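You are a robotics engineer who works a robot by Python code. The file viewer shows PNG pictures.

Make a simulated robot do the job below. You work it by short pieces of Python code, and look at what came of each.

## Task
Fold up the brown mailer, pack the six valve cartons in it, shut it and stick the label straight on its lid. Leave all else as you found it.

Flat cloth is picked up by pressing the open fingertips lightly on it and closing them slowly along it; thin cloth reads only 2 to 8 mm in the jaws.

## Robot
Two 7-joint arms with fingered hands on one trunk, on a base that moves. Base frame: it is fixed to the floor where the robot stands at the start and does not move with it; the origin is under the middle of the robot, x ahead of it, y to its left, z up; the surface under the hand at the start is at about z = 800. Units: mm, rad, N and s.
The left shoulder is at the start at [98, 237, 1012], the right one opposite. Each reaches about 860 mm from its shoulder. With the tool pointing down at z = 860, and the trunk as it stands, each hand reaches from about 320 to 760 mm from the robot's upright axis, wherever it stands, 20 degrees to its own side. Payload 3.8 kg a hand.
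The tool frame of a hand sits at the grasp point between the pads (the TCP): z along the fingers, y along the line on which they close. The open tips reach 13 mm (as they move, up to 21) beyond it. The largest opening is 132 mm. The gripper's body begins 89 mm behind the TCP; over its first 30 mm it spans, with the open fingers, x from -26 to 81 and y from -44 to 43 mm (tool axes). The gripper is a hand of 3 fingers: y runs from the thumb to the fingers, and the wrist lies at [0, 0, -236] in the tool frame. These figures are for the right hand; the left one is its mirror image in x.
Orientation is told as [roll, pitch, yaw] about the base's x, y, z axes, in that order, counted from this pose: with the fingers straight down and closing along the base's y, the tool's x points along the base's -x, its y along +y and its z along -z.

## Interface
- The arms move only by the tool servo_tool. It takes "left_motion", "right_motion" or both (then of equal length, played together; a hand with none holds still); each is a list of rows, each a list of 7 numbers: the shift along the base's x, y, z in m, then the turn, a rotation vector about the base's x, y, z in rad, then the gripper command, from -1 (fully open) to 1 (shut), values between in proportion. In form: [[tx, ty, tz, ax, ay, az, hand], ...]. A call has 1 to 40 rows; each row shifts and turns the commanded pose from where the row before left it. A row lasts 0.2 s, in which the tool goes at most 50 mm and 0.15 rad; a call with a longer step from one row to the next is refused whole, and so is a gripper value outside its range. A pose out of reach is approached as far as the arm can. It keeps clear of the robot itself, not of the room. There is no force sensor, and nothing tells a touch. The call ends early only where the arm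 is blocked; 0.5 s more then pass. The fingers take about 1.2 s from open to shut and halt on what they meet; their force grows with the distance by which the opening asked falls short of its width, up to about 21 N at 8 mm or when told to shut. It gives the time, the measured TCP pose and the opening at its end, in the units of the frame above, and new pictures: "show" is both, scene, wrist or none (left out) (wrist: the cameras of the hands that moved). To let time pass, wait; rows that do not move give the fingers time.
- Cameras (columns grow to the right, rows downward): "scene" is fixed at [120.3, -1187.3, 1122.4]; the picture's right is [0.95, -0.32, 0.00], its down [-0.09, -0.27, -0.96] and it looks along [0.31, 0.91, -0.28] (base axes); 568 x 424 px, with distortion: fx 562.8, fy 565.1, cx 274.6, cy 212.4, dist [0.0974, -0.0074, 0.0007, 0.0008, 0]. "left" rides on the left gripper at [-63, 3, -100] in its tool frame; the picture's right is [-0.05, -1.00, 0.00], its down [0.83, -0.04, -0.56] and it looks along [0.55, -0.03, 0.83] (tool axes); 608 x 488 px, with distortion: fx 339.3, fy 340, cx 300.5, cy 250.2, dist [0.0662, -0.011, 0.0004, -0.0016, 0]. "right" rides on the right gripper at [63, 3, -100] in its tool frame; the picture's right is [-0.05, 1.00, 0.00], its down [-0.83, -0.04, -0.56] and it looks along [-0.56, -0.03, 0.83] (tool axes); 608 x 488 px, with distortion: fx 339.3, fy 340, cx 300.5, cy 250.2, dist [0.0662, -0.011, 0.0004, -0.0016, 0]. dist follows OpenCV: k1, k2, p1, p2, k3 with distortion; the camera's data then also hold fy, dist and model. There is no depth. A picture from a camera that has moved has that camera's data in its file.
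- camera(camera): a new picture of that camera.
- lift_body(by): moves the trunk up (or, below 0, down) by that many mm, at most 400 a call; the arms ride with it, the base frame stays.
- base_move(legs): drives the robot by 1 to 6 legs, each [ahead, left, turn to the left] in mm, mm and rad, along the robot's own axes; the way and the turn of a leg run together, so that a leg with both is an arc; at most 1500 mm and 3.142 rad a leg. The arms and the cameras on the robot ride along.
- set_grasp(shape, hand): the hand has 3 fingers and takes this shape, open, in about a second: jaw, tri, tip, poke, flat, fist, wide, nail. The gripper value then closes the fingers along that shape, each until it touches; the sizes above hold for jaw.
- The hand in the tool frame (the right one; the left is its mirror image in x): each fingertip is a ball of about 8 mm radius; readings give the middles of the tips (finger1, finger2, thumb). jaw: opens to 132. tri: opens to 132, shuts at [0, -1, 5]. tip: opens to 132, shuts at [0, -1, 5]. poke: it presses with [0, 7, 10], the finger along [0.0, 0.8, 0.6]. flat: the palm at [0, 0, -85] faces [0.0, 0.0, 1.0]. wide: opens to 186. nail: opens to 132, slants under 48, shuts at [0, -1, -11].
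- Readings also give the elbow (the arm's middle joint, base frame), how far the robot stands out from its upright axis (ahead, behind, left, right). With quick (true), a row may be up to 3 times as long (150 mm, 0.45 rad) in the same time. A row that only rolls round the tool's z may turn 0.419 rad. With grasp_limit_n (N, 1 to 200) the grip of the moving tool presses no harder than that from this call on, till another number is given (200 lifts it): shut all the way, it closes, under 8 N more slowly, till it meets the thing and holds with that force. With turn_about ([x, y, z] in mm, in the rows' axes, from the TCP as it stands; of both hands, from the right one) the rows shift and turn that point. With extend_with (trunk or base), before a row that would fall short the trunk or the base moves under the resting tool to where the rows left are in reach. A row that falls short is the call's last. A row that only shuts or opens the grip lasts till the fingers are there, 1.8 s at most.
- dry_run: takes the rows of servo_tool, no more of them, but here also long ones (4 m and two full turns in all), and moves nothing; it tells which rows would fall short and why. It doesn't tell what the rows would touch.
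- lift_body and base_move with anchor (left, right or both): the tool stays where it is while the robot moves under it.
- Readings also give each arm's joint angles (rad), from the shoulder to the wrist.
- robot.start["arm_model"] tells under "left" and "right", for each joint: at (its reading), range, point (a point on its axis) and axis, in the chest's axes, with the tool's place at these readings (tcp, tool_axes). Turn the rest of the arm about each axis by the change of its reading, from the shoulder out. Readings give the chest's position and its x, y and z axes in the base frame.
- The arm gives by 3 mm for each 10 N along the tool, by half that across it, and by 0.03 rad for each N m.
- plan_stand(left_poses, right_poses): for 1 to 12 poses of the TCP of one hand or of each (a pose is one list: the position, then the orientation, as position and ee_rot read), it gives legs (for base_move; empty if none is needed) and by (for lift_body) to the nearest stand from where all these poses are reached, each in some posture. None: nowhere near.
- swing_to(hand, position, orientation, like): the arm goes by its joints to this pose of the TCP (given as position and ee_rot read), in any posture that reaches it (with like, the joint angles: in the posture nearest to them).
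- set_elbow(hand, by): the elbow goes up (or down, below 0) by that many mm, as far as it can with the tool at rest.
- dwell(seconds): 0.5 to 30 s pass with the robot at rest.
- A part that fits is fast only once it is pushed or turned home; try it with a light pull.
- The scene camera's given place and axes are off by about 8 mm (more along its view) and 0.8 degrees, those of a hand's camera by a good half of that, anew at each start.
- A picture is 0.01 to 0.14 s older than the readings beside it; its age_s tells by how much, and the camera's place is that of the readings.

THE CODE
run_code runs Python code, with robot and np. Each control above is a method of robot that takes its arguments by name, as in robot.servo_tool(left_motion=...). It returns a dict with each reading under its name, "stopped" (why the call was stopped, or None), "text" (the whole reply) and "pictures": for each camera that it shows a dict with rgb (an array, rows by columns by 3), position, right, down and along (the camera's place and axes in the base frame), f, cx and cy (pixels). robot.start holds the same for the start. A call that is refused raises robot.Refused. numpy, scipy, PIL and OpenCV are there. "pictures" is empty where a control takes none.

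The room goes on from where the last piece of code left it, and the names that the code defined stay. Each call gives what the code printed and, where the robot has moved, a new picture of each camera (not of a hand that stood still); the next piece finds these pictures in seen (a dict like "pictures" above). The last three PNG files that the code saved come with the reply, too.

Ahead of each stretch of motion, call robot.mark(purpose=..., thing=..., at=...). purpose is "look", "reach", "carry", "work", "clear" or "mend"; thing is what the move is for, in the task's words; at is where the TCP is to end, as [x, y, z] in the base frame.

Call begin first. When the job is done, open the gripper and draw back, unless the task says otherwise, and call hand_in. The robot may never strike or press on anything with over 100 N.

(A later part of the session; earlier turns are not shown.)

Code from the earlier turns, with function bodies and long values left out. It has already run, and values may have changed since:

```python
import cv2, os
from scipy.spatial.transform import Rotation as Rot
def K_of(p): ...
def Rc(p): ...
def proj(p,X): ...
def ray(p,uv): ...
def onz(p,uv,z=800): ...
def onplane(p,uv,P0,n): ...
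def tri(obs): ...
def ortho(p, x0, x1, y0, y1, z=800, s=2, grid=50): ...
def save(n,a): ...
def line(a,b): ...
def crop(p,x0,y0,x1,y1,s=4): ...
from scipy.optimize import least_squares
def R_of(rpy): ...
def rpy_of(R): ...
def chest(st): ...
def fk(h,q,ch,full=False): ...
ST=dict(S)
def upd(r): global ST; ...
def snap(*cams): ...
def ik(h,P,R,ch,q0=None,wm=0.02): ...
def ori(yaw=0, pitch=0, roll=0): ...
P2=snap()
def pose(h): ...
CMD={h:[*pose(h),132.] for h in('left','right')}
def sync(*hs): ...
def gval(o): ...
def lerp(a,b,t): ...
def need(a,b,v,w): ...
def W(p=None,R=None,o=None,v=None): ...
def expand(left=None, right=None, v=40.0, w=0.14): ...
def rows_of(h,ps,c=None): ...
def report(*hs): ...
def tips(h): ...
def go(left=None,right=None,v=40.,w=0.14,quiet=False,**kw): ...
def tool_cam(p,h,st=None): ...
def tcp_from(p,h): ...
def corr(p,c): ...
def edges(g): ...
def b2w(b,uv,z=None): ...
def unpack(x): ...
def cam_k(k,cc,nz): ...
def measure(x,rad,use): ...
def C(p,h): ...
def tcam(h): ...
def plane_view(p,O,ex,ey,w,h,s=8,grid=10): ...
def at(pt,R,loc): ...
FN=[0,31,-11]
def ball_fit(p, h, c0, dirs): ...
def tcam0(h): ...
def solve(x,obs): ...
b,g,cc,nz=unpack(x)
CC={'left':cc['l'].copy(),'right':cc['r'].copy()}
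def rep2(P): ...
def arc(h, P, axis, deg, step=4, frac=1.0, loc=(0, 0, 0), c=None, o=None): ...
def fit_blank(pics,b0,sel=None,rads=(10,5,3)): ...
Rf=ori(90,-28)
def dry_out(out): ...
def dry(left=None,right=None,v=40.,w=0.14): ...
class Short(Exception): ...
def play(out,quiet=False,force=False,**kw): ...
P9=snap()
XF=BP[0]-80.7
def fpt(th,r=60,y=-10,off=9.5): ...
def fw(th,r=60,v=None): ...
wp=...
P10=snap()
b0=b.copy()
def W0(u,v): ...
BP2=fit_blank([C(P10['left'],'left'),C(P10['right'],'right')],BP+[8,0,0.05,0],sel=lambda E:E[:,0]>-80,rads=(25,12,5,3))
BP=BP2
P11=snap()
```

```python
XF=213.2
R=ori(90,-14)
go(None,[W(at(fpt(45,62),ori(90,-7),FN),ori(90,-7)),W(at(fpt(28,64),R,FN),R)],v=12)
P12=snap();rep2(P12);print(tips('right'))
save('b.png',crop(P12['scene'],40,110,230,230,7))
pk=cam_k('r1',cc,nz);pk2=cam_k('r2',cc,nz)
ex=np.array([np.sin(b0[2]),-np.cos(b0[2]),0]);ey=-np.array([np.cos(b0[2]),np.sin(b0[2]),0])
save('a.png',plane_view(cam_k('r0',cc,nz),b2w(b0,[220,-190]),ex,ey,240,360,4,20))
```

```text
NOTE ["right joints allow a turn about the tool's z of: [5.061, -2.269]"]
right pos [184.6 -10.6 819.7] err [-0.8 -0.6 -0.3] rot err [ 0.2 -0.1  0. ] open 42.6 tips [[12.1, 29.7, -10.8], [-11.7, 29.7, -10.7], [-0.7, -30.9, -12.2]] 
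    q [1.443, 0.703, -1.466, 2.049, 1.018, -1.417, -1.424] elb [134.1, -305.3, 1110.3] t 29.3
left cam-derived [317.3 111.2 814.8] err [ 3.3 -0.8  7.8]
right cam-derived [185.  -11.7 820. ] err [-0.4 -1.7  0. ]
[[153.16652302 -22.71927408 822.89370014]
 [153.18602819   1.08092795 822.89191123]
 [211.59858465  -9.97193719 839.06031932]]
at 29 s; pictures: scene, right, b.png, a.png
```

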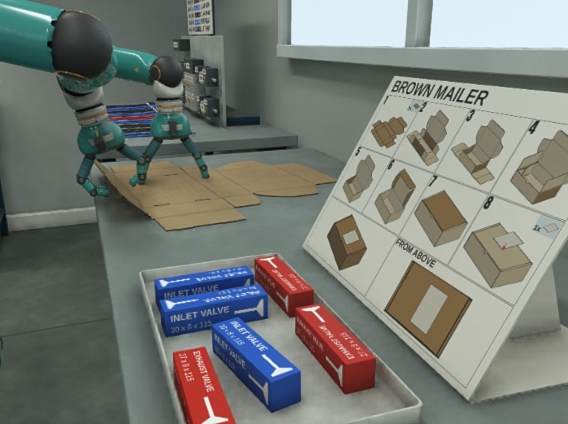

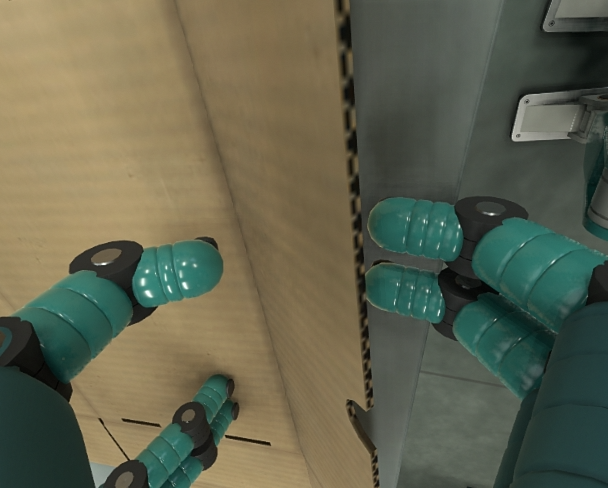

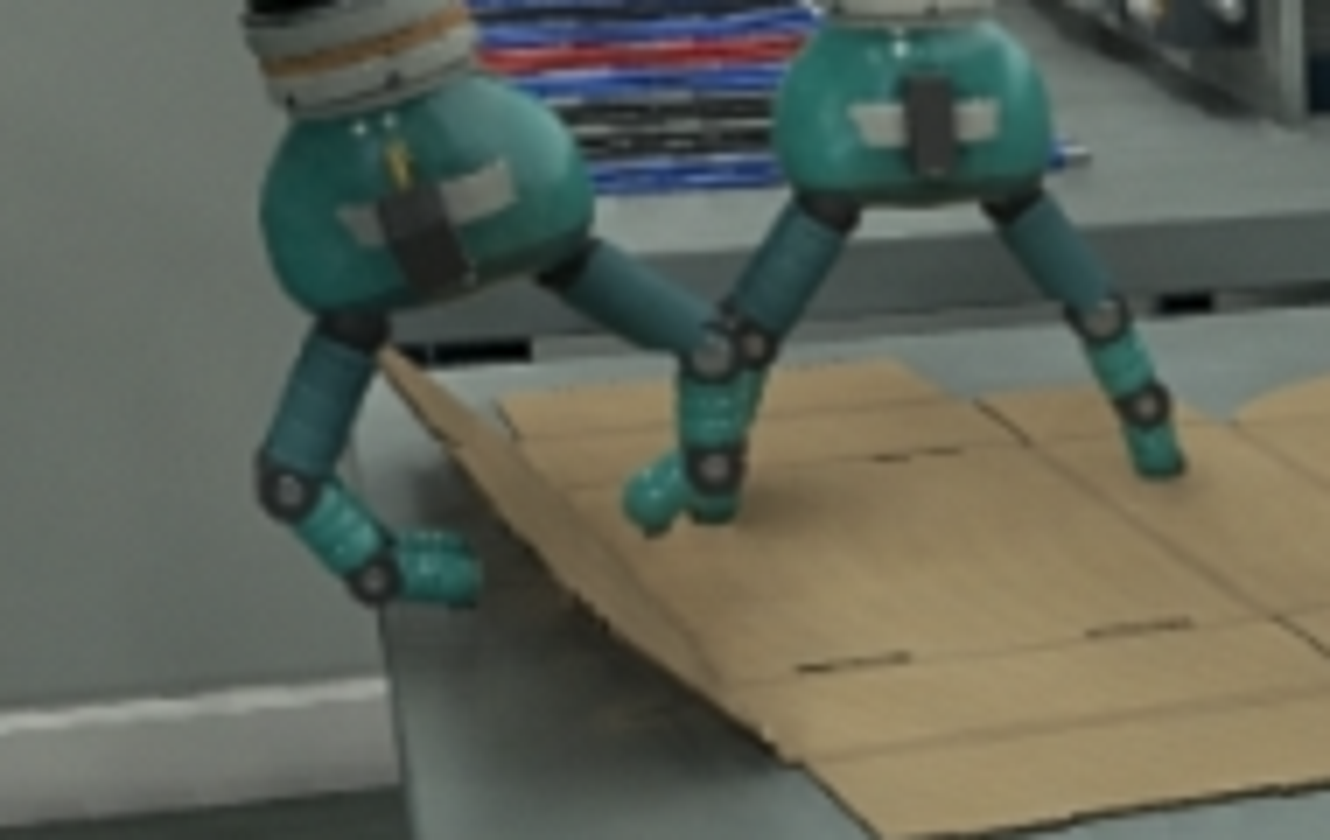

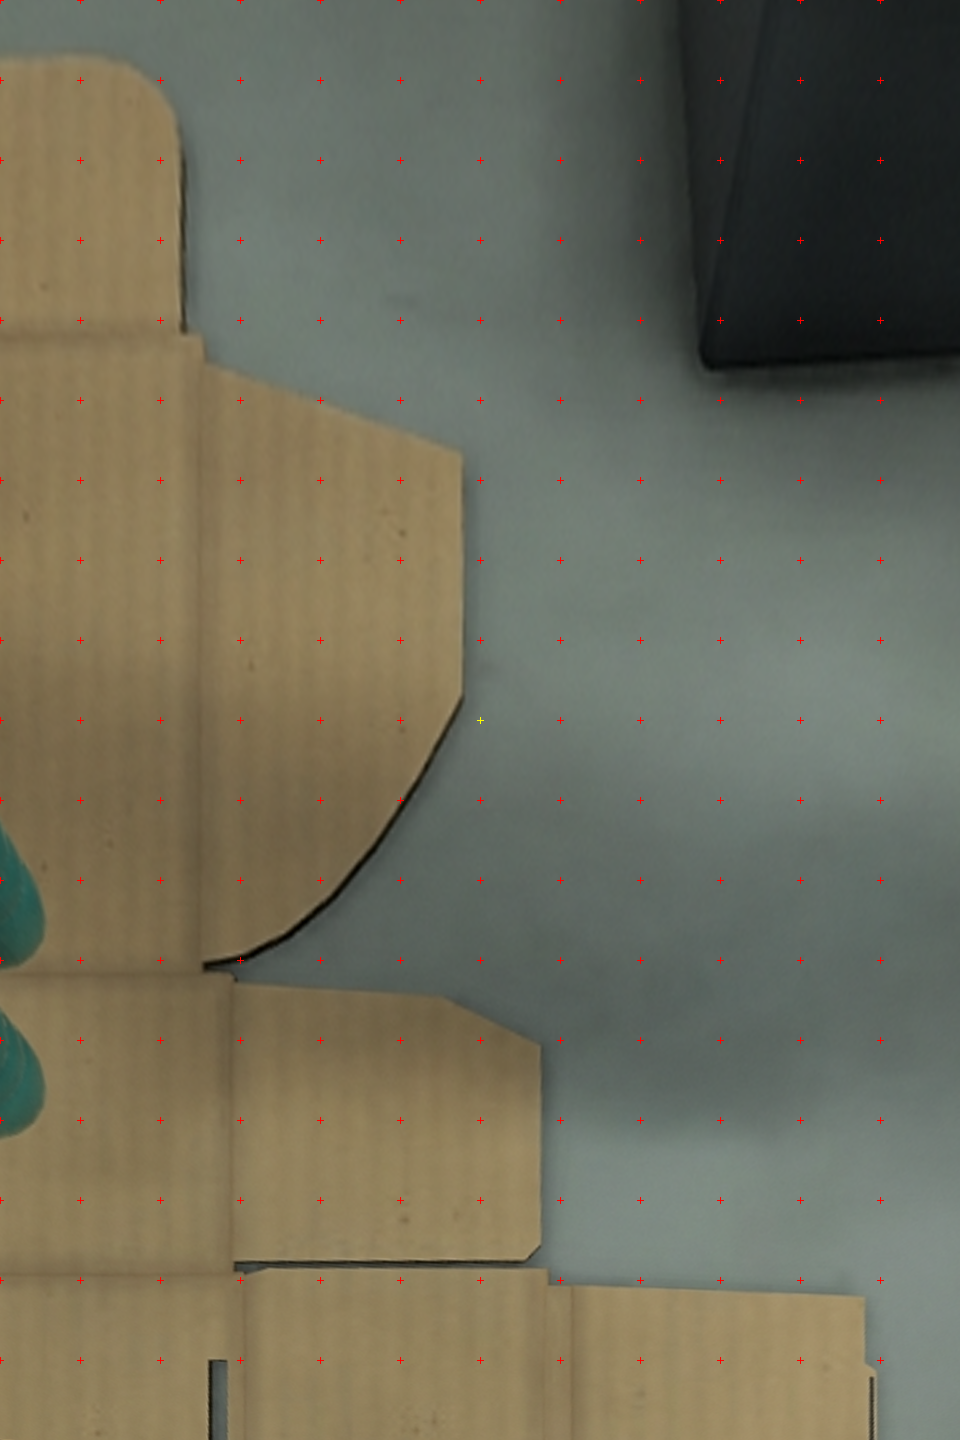

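```python
# panels: name -> (parent, hinge point (u,v), hinge axis (u,v), outline)
PAN={}
def addp(n,par,hp,ax,poly): PAN[n]=(par,np.array([*hp,0.]),np.array([*ax,0.]),np.array([[*p,0.] for p in poly]))
addp('floor',None,(0,0),(1,0),[(-81.2,-131),(81.2,-131),(81.2,131),(-81.2,131)])
addp('front','floor',(-81.2,0),(0,1),[(-81.2,-128.5),(-156.6,-128.5),(-156.6,-11),(-146,0),(-156.6,11),(-156.6,128.5),(-81.2,128.5)])
addp('back','floor',(81.2,0),(0,-1),[(81.2,-128.5),(156.5,-128.5),(156.5,128.5),(81.2,128.5)])
addp('lid','back',(156.5,0),(0,-1),[(156.5,-120.8),(316.3,-120.8),(316.3,120.8),(156.5,120.8)])
addp('tuck','lid',(316.3,0),(0,-1),[(316.3,-115.5),(368,-115),(381,-108),(386,-96),(386,96),(381,108),(368,115),(316.3,115.5)])
for sd,s in(('L',1),('R',-1)):
    for nm,m,par in(('fe',-1,'front'),('be',1,'back')):
        addp(nm+sd,par,(0,s*128.5),(s,0),[(m*84.7,s*128.5),(m*84.7,s*201),(m*88.7,s*205.2),(m*138.5,s*205.2),(m*150.7,s*180.5),(m*154.5,s*128.5)])
    addp('wing'+sd,'lid',(0,s*120.8),(s,0),[(159,s*120.8),(160.7,s*130),(165.7,s*141),(175.5,s*152.5),(188,s*163),(206,s*175),(227,s*185.7),(286.5,s*185.7),(310,s*120.8)])
    addp('out'+sd,'floor',(0,s*131.2),(s,0),[(-83,s*131.2),(-83,s*206.8),(83,s*206.8),(83,s*131.2)])
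    addp('top'+sd,'out'+sd,(0,s*206.8),(s,0),[(-78.8,s*206.8),(-78.8,s*213),(78.8,s*213),(78.8,s*206.8)])
    addp('in'+sd,'top'+sd,(0,s*213),(s,0),[(-78.8,s*213),(-75.8,s*286),(75.8,s*286),(78.8,s*213)])
    for m in(1,-1): addp('slot%s%d'%(sd,m),'floor',(0,0),(1,0),[(m*26.3,s*122.2),(m*60.1,s*122.2),(m*60.1,s*126.8),(m*26.3,s*126.8)])
M={'x':BP[0],'y':BP[1],'yaw':np.degrees(BP[2]),'z':801.6,'roll':0.,'pitch':0.}
def T_of(n,M):
    par,hp,ax,_=PAN[n]
    if par is None: return Rot.from_euler('xyz',[M['roll'],M['pitch'],M['yaw']],degrees=True).as_matrix(),np.array([M['x'],M['y'],M['z']])
    R,t=T_of(par,M);Ri=Rot.from_rotvec(ax*np.radians(M.get(n,0.))).as_matrix()
    return R@Ri,R@(hp-Ri@hp)+t
def PW(n,u,v,w=0.,m=None):
    R,t=T_of(n,m or M);return R@np.array([u,v,w],float)+t
def overlay(p,m=None,box=None,s=2,w=1.5,only=None):
    m=m or M;H,Wd=p['rgb'].shape[:2];box=box or(0,0,Wd,H);o=crop(p,*box,s).copy()
    for n in PAN:
        if only and n not in only:continue
        R,t=T_of(n,m);P=(PAN[n][3]+[0,0,w])@R.T+t
        col=(255,0,0) if n[:2] in('fe','be','wi') else (0,0,255) if n[:2] in('in','to','tu') else (255,255,0)
        for a,b_ in zip(P,np.roll(P,-1,0)):
            uv=(proj(p,np.linspace(a,b_,14))-box[:2]+0.5)*s-0.5
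            for c,d in zip(uv,uv[1:]):
                if np.isfinite(c).all() and np.isfinite(d).all(): cv2.line(o,tuple((c*8).astype(int)),tuple((d*8).astype(int)),col,1,cv2.LINE_AA,3)
    return o
def fit_pts(obs,free,m=None,quiet=False):
    # obs: (pic,panel,(u,v,w),px) for a point, or (pic,panel,(u,v,w),(u2,v2,w2),px) for a pixel on an edge
    m=dict(m or M)
    def f(v):
        mm={**m,**dict(zip(free,v))};r=[]
        for o in obs:
            if len(o)==4: r+=list(proj(o[0],PW(o[1],*o[2],m=mm))-o[3])
            else:
                a,b_=PW(o[1],*o[2],m=mm)-o[0]['position'],PW(o[1],*o[3],m=mm)-o[0]['position'];n=np.cross(a,b_);r.append(ray(o[0],o[4])[0]@n/np.linalg.norm(n)*o[0]['f'])
        return np.nan_to_num(np.array(r),nan=300)
    s=least_squares(f,[m.get(k,0.) for k in free],loss='soft_l1',f_scale=2)
    m.update({k:float(v) for k,v in zip(free,s.x)})
    if not quiet:print({k:round(m[k],1) for k in free},'res',s.fun.round(1))
    return m
def px(c,box,s): return (np.array(c,float)+0.5)/s-0.5+box[:2]
# scene camera
so=[(W0(-75.8,-286),px((360,399),(90,150),5)),(W0(75.8,-286),px((775,353),(90,150),5)),(W0(-75.8,286),px((202,75),(90,150),5)),(W0(75.8,286),px((487,55),(90,150),5)),
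(W0(-43.2,-124.5),px((383,271),(90,150),5)),(W0(43.2,-124.5),px((587,250),(90,150),5)),(W0(-43.2,124.5),px((300,137),(90,150),5)),(W0(43.2,124.5),px((480,120),(90,150),5)),
(W0(159,-120.8),px((850,222),(90,150),5)),(W0(286.5,-185.7),px((1183,232),(90,150),5)),(W0(286.5,185.7),px((903,61),(90,150),5)),(W0(159,120.8),px((708,103),(90,150),5)),(W0(316.3,-117),px((1175,187),(90,150),5)),
(np.array([186.1,-29,892.]),px((830,358),(50,130),12)),(np.array([278.3,113.3,866.5]),px((1268,298),(50,130),12))]
f=lambda c:np.r_[np.concatenate([proj(corr(P2['scene'],c),X)-u for X,u in so])/0.5,c/[8,8,12,.014,.014,.014]]
s=least_squares(f,np.zeros(6),loss='soft_l1',x_scale=[1,1,1,.001,.001,.001]);CC['scene']=s.x;print(s.x,(s.fun[:-6]*0.5).round(1))
def CP(P): return {k:C(v,k) for k,v in P.items()}
Q=CP(P12);M['front']=45
M=fit_pts([(Q['right'],'front',(-156.6,-120,1.5),(-156.6,120,1.5),(336,10)),(Q['right'],'front',(-156.6,-120,1.5),(-156.6,120,1.5),(359,300))],['front'])
save('a.png',overlay(Q['scene'],box=(60,110,350,240),s=5));save('b.png',np.hstack([overlay(Q['right'],s=1),overlay(Q['left'],s=1)]))
```

```text
[ -0.39265004   1.67210627 -18.15967528   0.01212525  -0.00601675  -0.01009938] [ 0.1  0.2 -0.5  0.  -0.  -0.1 -0.5 -0.2 -0.1 -0.1  0.7 -0.   0.7 -0.2  0.   0.3  0.2 -0.  -0.3 -0.1 -0.1 -0.  -0.2  0.4  0.9  0.  -0.6 -0.5  0.2  0.7]
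{'front': 43.4} res [ 0.7 -0.9]
at 29 s; pictures: a.png, b.png
```

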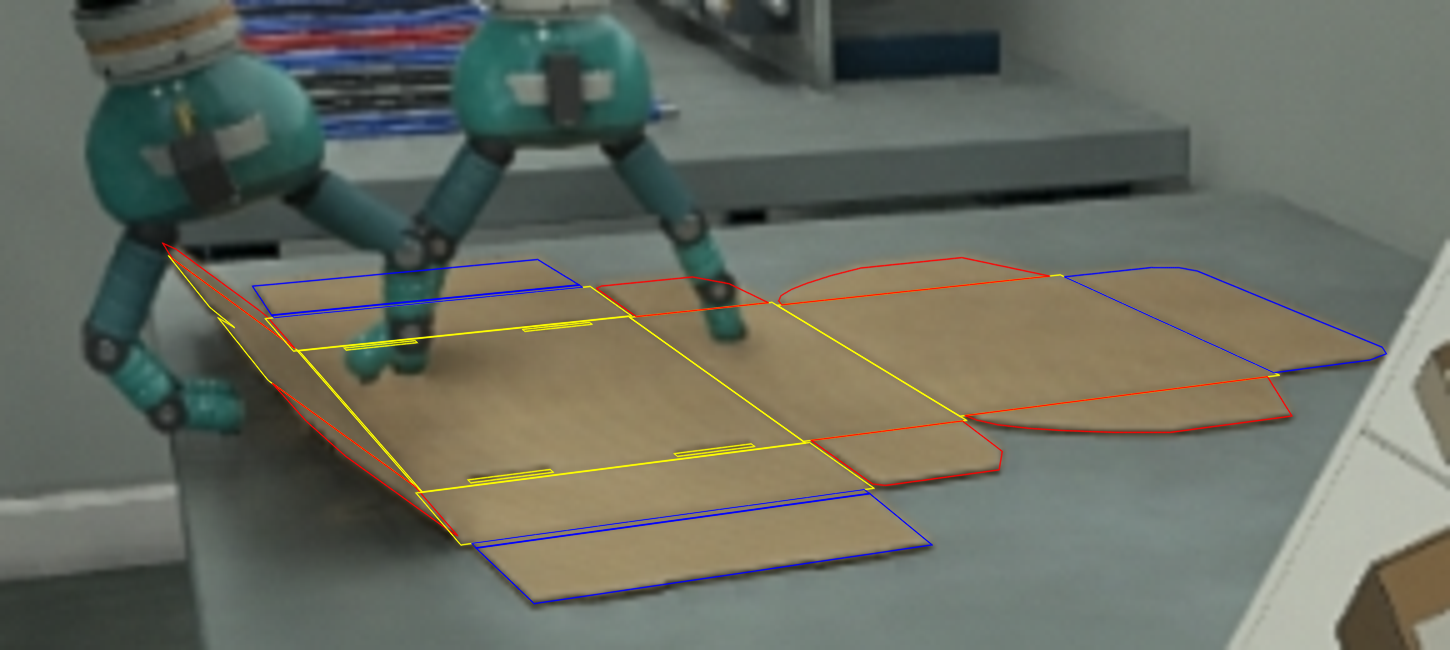

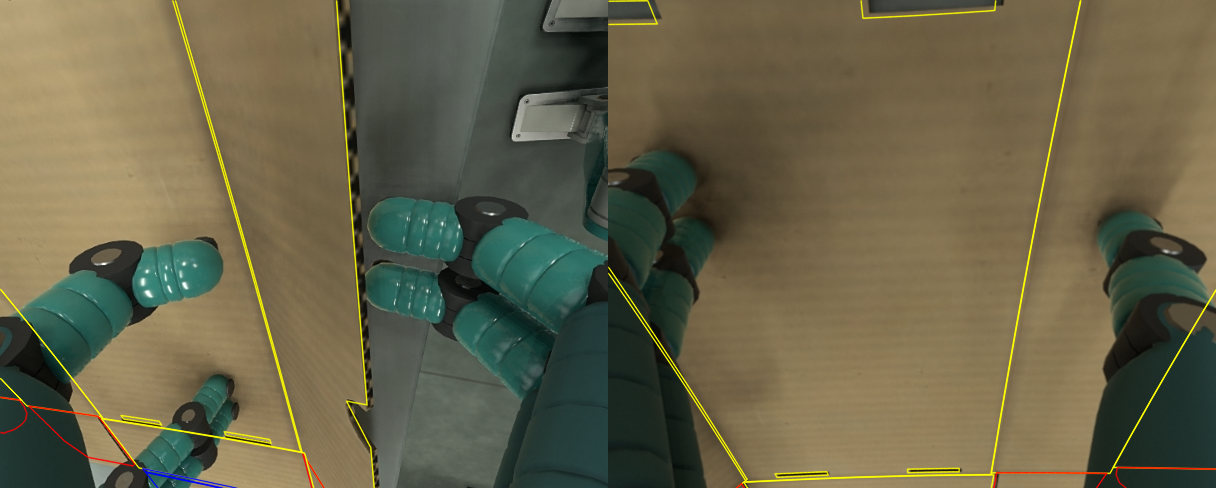

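```python
def RZ(d): return Rot.from_euler('z',d,degrees=True).as_matrix()
def BW(u,v,z,m=None):
    m=m or M;p=RZ(m['yaw'])@np.array([u,v,0.]);return np.array([m['x']+p[0],m['y']+p[1],z])
def bo(yaw=0,pitch=0,roll=0): return RZ(M['yaw'])@ori(yaw,pitch,roll)
def on(n,u,v,w,**ang): return PW(n,u,v,w,{**M,**ang})
def fw(th,r=58,v=None,vv=-42):
    R=bo(90,np.interp(th,[25,110,145],[-14,0,4]));return W(at(on('front',-81.2-r,vv,-9.5,front=th),R,FN),R,None,v)
pin=BW(78,62,807);Rp=bo(90)
robot.mark(purpose='reach',thing='brown mailer floor',at=pin.round().tolist())
go([W([318,112,824]),W(pin+[0,0,17],Rp),W(pin,v=10)],[None,fw(36,60),None],v=25,quiet=True)
wp=[fw(t) for t in list(range(45,146,10))]
robot.mark(purpose='work',thing='brown mailer front wall',at=wp[-1][0].round().tolist())
go(None,wp,v=12);report('left')
P13=snap();rep2(P13);Q=CP(P13);M['front']=145
save('a.png',overlay(Q['scene'],box=(60,110,350,240),s=5));save('b.png',np.hstack([overlay(Q['right'],s=1),overlay(Q['left'],s=1)]))
```

```text
NOTE ["left joints allow a turn about the tool's z of: [3.84, -2.094]", "right joints allow a turn about the tool's z of: [5.061, -1.571]"]
NOTE ["right joints allow a turn about the tool's z of: [5.061, -0.873]"]
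right pos [282.   -0.3 833.7] err [-2.6 -0.6  4.2] rot err [0.5 0.6 0.4] open 44.6 tips [[11.1, 30.9, -11.2], [-12.7, 30.8, -11.5], [-0.7, -30.9, -12.2]] 
    q [1.525, 0.548, -1.354, 1.349, 1.51, -1.44, -2.14] elb [148.6, -247.0, 1120.2] t 33.5
left pos [362.7 111.7 813. ] err [ 2.  -0.8  6. ] rot err [-0.4  0.2  0.3] open 130.7 tips [[-12.4, 74.4, 4.5], [11.9, 74.1, 5.1], [0.6, -74.9, 2.3]] 
    q [1.438, 0.456, -1.169, 1.002, -1.82, 1.457, 0.916] elb [141.2, 306.2, 1090.5] t 33.5
left cam-derived [362.  111.6 814.8] err [ 1.4 -0.9  7.8]
right cam-derived [279.7  -0.6 833.2] err [-4.9 -0.9  3.7]
at 34 s; pictures: scene, right, left, a.png, b.png
```

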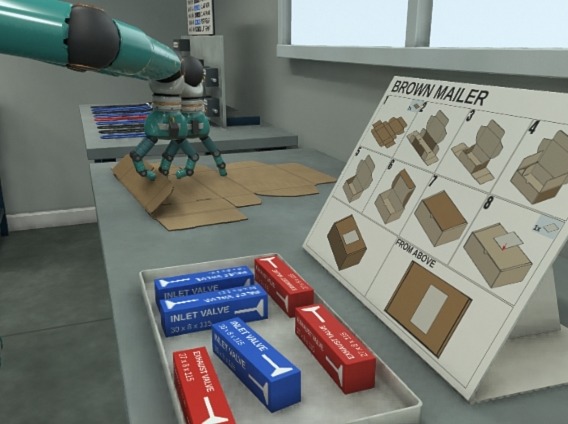

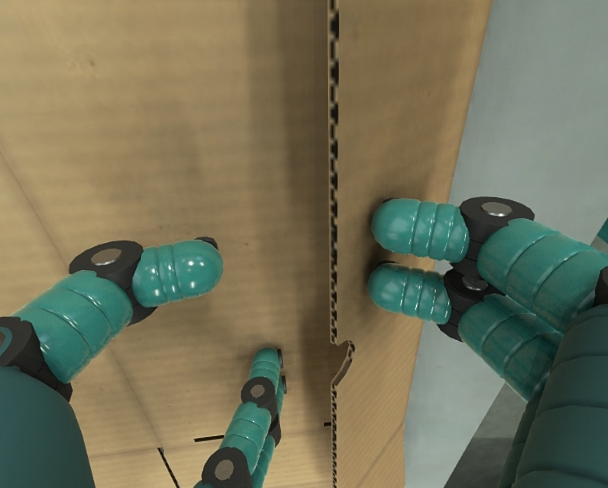

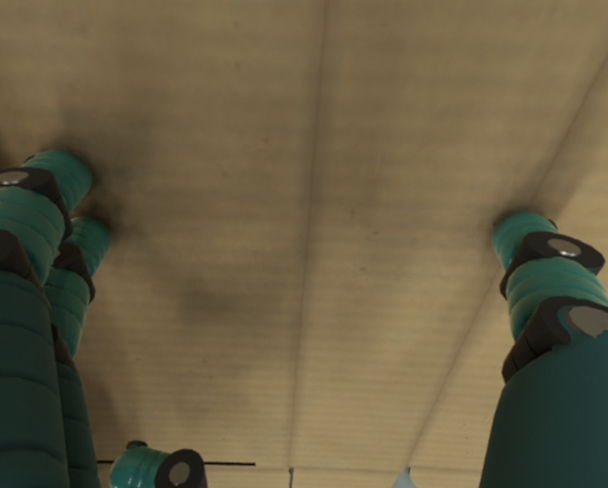

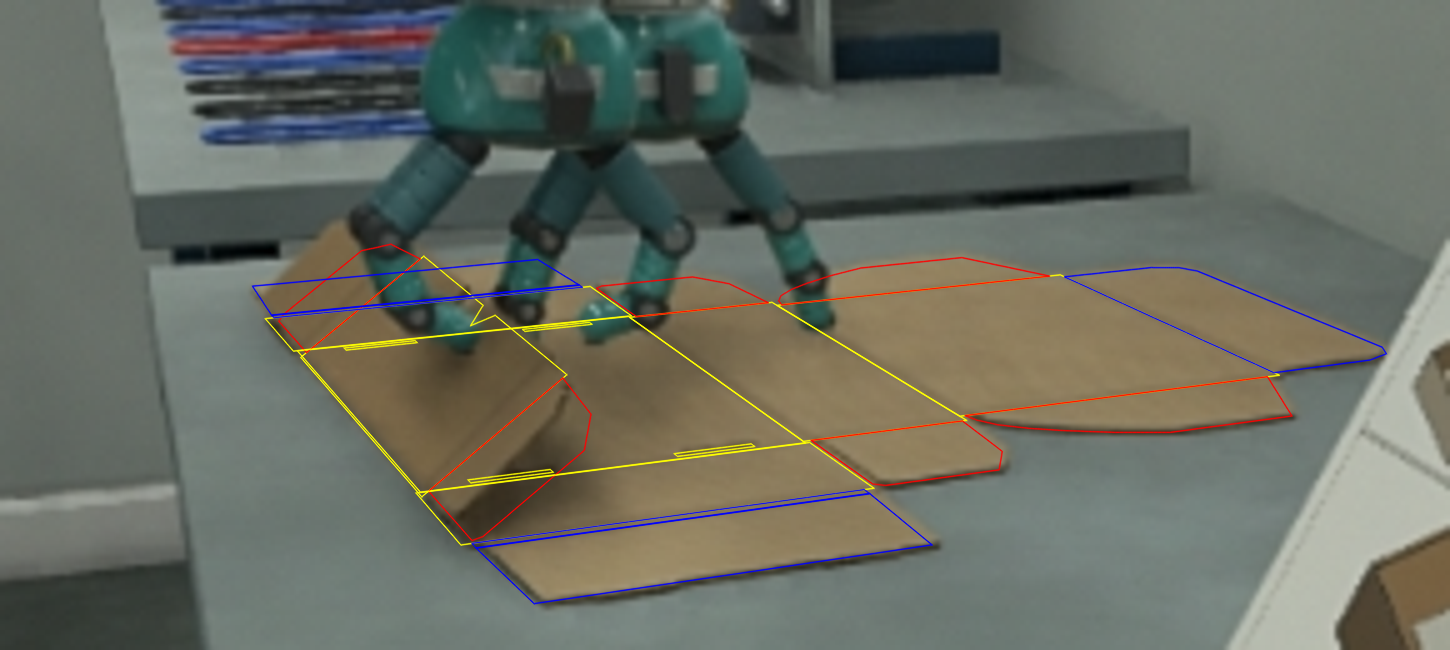

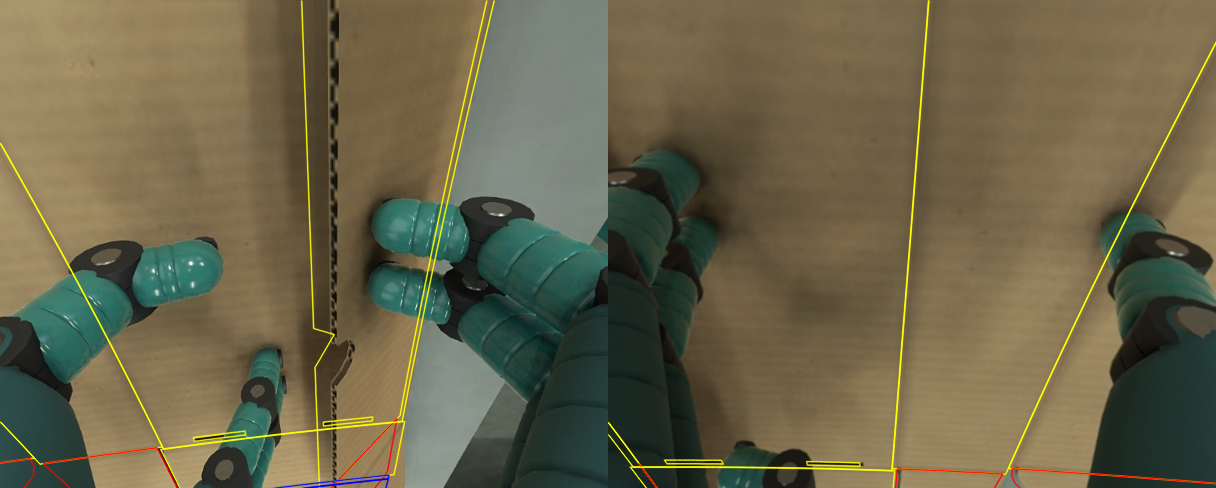

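```python
m1=fit_pts([(Q['right'],'front',(-156.6,-120,1.5),(-156.6,120,1.5),(328,10)),(Q['right'],'front',(-156.6,-120,1.5),(-156.6,120,1.5),(329.5,300))],['front'])
wp=[fw(t,60) for t in (125,105,85,68)]
robot.mark(purpose='clear',thing='brown mailer front wall',at=wp[-1][0].round().tolist())
go(None,wp,v=20)
P14=snap();rep2(P14);Q=CP(P14);M['front']=80
save('a.png',overlay(Q['scene'],box=(60,110,350,240),s=5));save('b.png',np.hstack([overlay(Q['right'],s=1),overlay(Q['left'],s=1)]))
```

```text
{'front': 139.0} res [ 0.7 -1. ]
NOTE ["right joints allow a turn about the tool's z of: [5.061, -1.222]"]
right pos [214.4  -8.4 847.3] err [ 0.8 -1.5  0.8] rot err [ 0.2 -0.1  0. ] open 42.4 tips [[11.8, 30.4, -11.1], [-12.2, 29.8, -10.9], [-0.7, -30.9, -12.2]] 
    q [1.52, 0.717, -1.41, 1.89, 1.271, -1.381, -1.716] elb [136.9, -296.8, 1135.1] t 36.3
left cam-derived [364.1 110.4 815.1] err [ 3.4 -2.1  8.1]
right cam-derived [213.6  -8.2 847.5] err [ 0.1 -1.4  1. ]
at 36 s; pictures: scene, right, a.png, b.png
```

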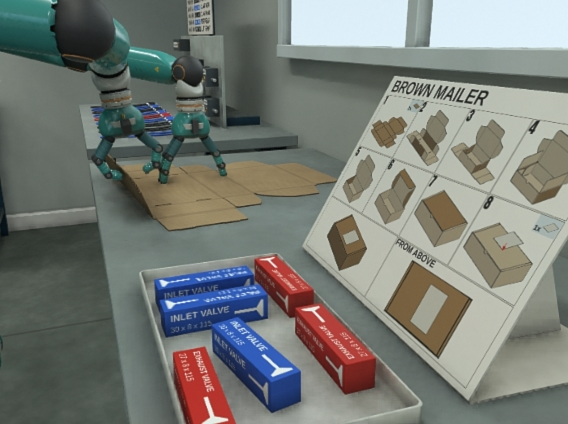

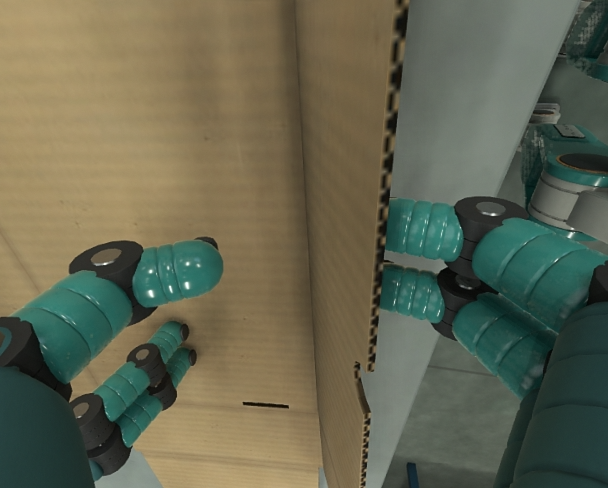

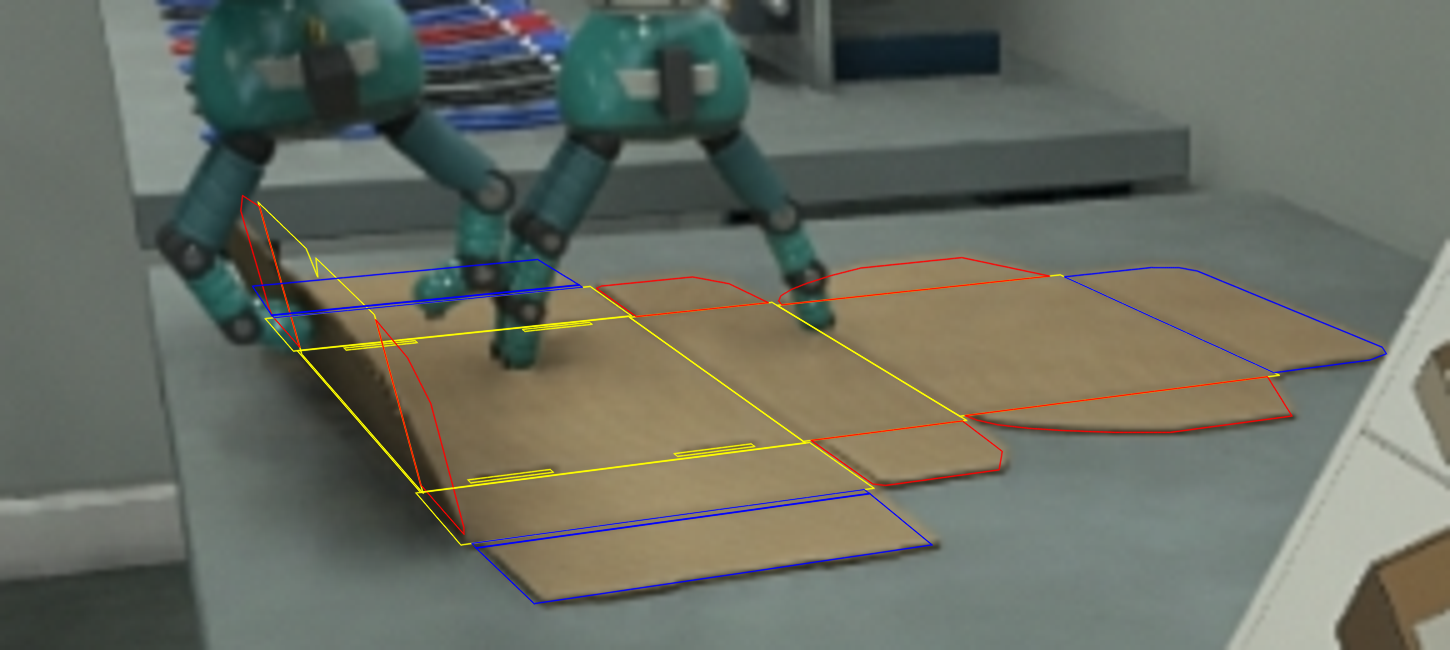

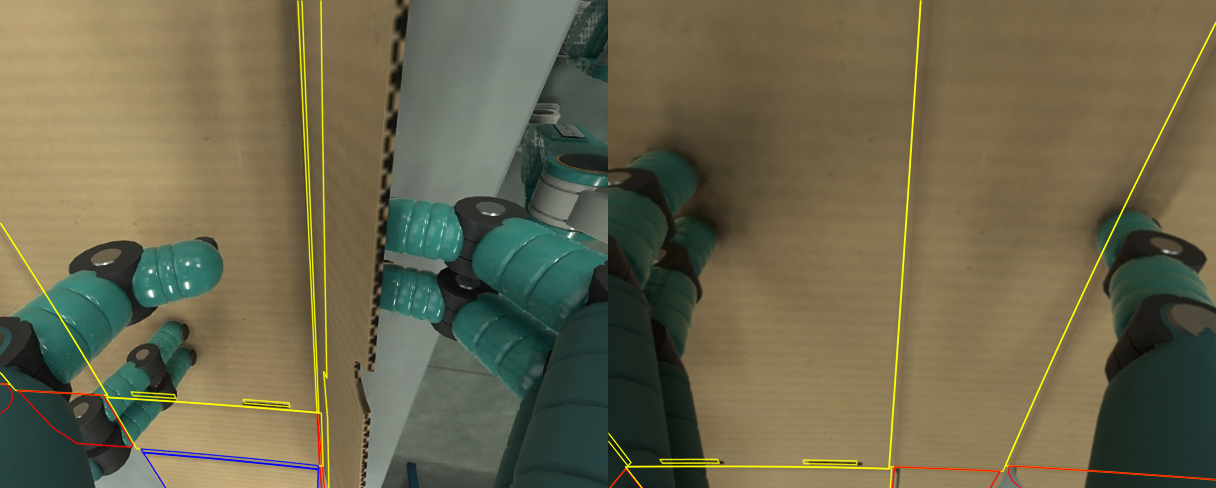

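```python
FE=((-156.6,-120,1.5),(-156.6,120,1.5))
m1=fit_pts([(Q['right'],'front',*FE,(394,10)),(Q['right'],'front',*FE,(371,300))],['front'])
go(None,[fw(50,62)],v=20)
P15=snap();Q=CP(P15);M['front']=64
save('a.png',overlay(Q['scene'],box=(60,110,350,240),s=5));save('b.png',np.hstack([overlay(Q['right'],s=1),overlay(Q['left'],s=1)]))
```

```text
{'front': 70.7} res [ 0.8 -1.1]
NOTE ["right joints allow a turn about the tool's z of: [5.061, -1.396]"]
right pos [198.   -7.9 838.5] err [-0.1  0.5  1. ] rot err [0.4 0.2 0.1] open 42.4 tips [[11.8, 30.4, -11.1], [-12.2, 29.8, -10.9], [-0.7, -30.9, -12.2]] 
    q [1.497, 0.726, -1.433, 1.979, 1.178, -1.374, -1.623] elb [137.9, -306.0, 1131.8] t 37.0
at 37 s; pictures: scene, right, a.png, b.png
```

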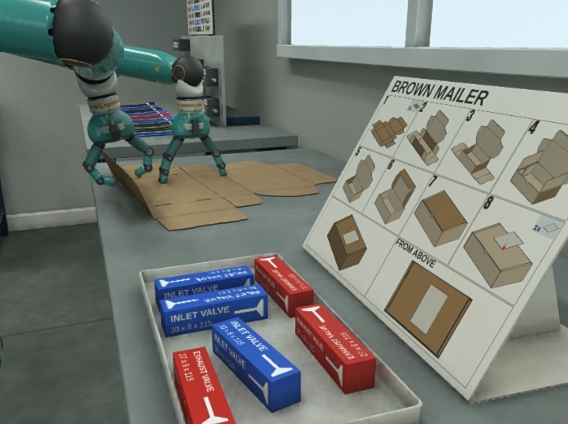

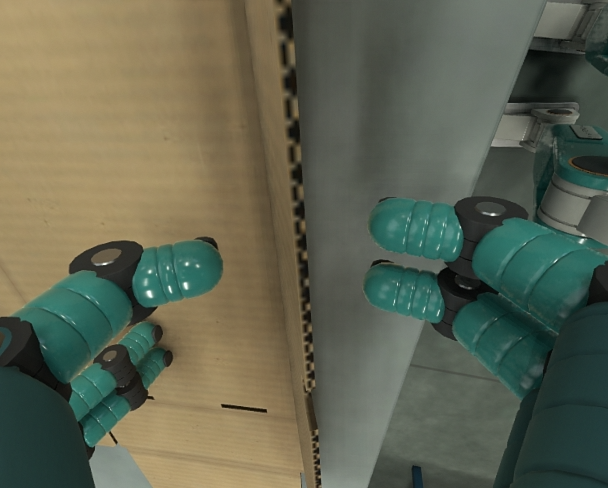

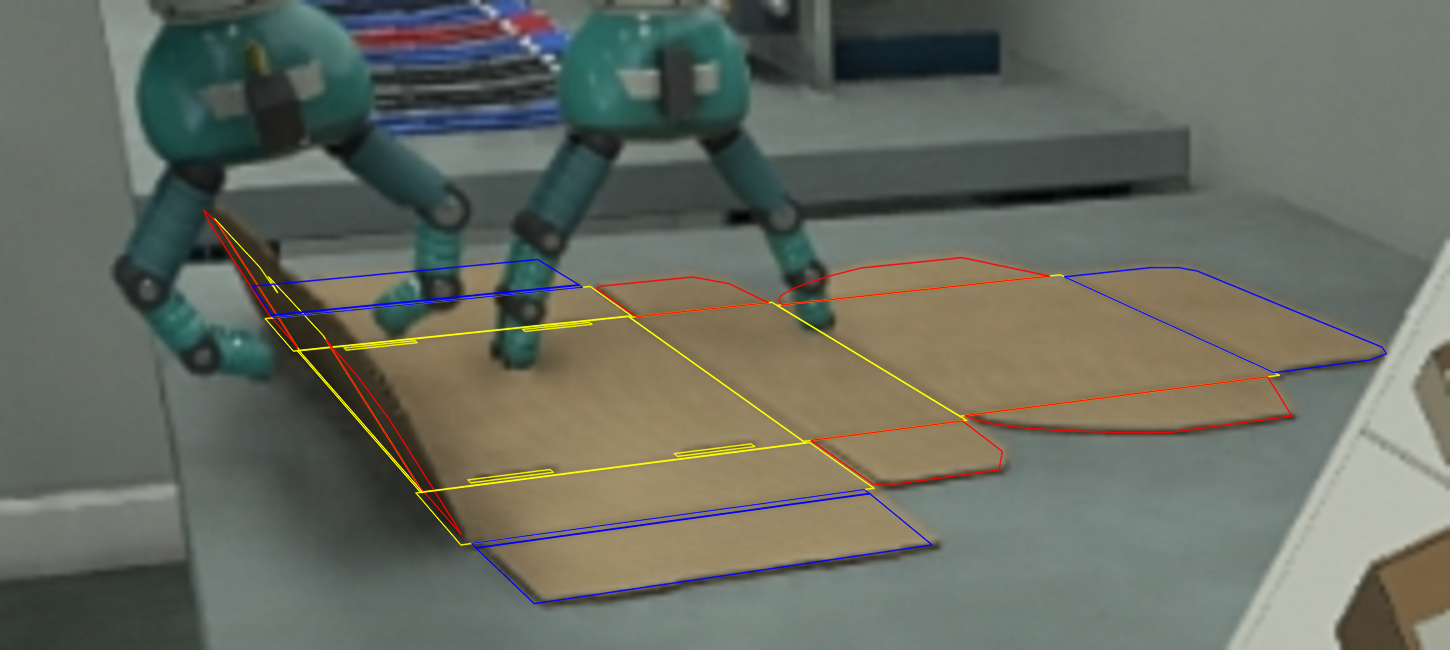

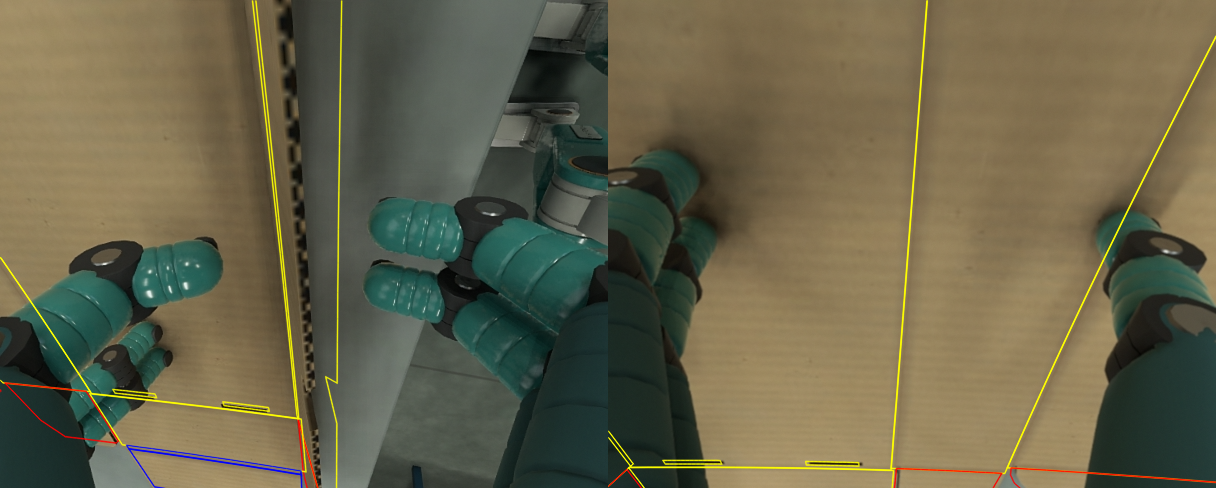

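```python
def refit(Q,free=('x','y','yaw'),sel=lambda E:E[:,0]>-80,rads=(8,4,3),cams=('left','right')):
    b=fit_blank([Q[k] for k in cams if k in Q],[M['x'],M['y'],np.radians(M['yaw']),803.2],sel=sel,rads=rads)
    M.update(x=b[0],y=b[1],yaw=np.degrees(b[2]))
refit(Q,cams=('left','right','scene'))
def toB(X,m=None):
    m=m or M;return (np.array(X,float)-[m['x'],m['y'],800])@RZ(m['yaw'])
print(toB(tips('left')))
def fw(th,r=58,v=None,vv=-42):
    R=bo(90,np.interp(th,[25,110,170],[-14,0,0]));return W(at(on('front',-81.2-r,vv,-9.5,front=th),R,FN),R,None,v)
wp=[fw(t,v=20) for t in (70,85,100,115,130,145)]+[fw(158,v=8),fw(171,v=7)]
robot.mark(purpose='work',thing='brown mailer front wall',at=wp[-1][0].round().tolist())
go(None,wp)
P16=snap();rep2(P16);Q=CP(P16);M['front']=163
save('a.png',overlay(Q['scene'],box=(60,110,350,240),s=5));save('b.png',np.hstack([overlay(Q['right'],s=1),overlay(Q['left'],s=1)]))
```

```text
blank [291.34   44.488   0.102 803.2  ] n 86 res 0.56
[[  2.78770512  71.66769612   9.27448767]
 [  3.13718313  47.36520588   8.8196988 ]
 [152.01407707  60.18447408  10.24686881]]
STOPPED stopped in row 11 (right hand): the arm was blocked; the commanded pose is now the measured one
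NOTE ["right joints allow a turn about the tool's z of: [5.236, -0.698]", 'stopped in row 11 (right hand): the arm was blocked; the commanded pose is now the measured one']
right pos [296.    3.3 830.4] err [-5.2  0.  21.3] rot err [0.2 3.4 0.8] open 37.6 tips [[11.4, 26.5, -10.5], [-12.0, 26.2, -10.5], [-0.7, -30.9, -12.2]] 
    q [1.532, 0.536, -1.353, 1.316, 1.492, -1.426, -2.168] elb [152.3, -244.3, 1118.9] t 39.9
Traceback (most recent call last):
  File "code34", line 13, in <module>
    go(None,wp)
    ~~^^^^^^^^^
  File "code9", line 47, in go
    def go(left=None,right=None,v=40.,w=0.14,quiet=False,**kw): return play(expand(left,right,v,w),quiet,**kw)
                                                                       ~~~~^^^^^^^^^^^^^^^^^^^^^^^^^^^^^^^^^^^
  File "code23", line 21, in play
    report(*out); sync(*out); raise Short('ended early')
                              ^^^^^^^^^^^^^^^^^^^^^^^^^^
Short: ended early
at 40 s; pictures: scene, right
```

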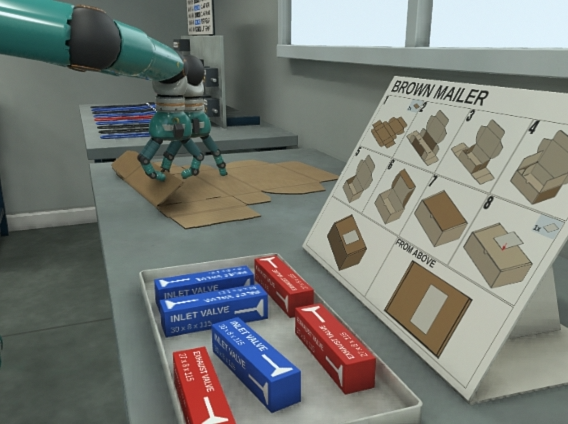

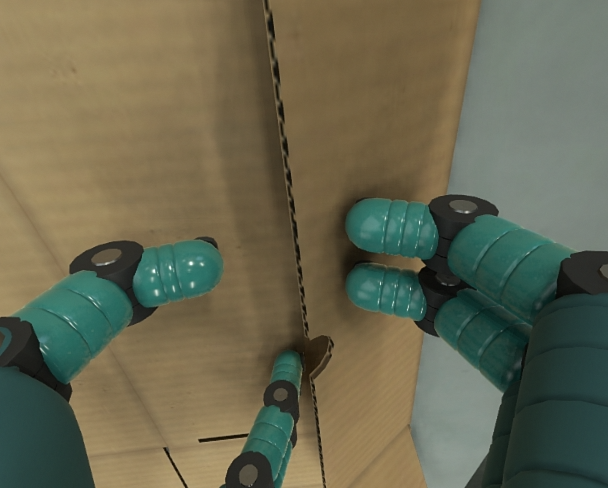

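```python
P16=snap();rep2(P16);Q=CP(P16);M['front']=140
M.update(x=M['x']+8,yaw=M['yaw']+3)
refit(Q,cams=('left','right','scene'),rads=(14,8,4,3))
m1=fit_pts([(Q['right'],'front',*FE,(265,10)),(Q['right'],'front',*FE,(301,300))],['front']);M=m1
save('a.png',overlay(Q['scene'],box=(60,110,350,240),s=5));save('b.png',np.hstack([overlay(Q['right'],s=1),overlay(Q['left'],s=1)]))
save('c.png',crop(P16['scene'],100,120,280,240,8))
print(toB(tips('left')),toB(tips('right')))
```

```text
left cam-derived [364.7 112.3 814.9] err [ 4.  -0.3  7.9]
right cam-derived [295.4   3.9 830.5] err [-0.6  0.6  0.1]
blank [307.219  49.726   0.156 803.2  ] n 72 res 0.46
{'front': 143.7} res [-0.5  0.7]
[[ -2.21408943  69.97803122   9.07615277]
 [ -6.18520525  45.64356744  10.05804451]
 [143.14834051  50.97843549  11.37383105]] [[-44.5951592  -54.58975165  42.30388333]
 [-43.35861982 -31.22152425  42.52049006]
 [ 13.2461091  -44.78310804  40.79477048]]
at 41 s; pictures: a.png, b.png, c.png
```

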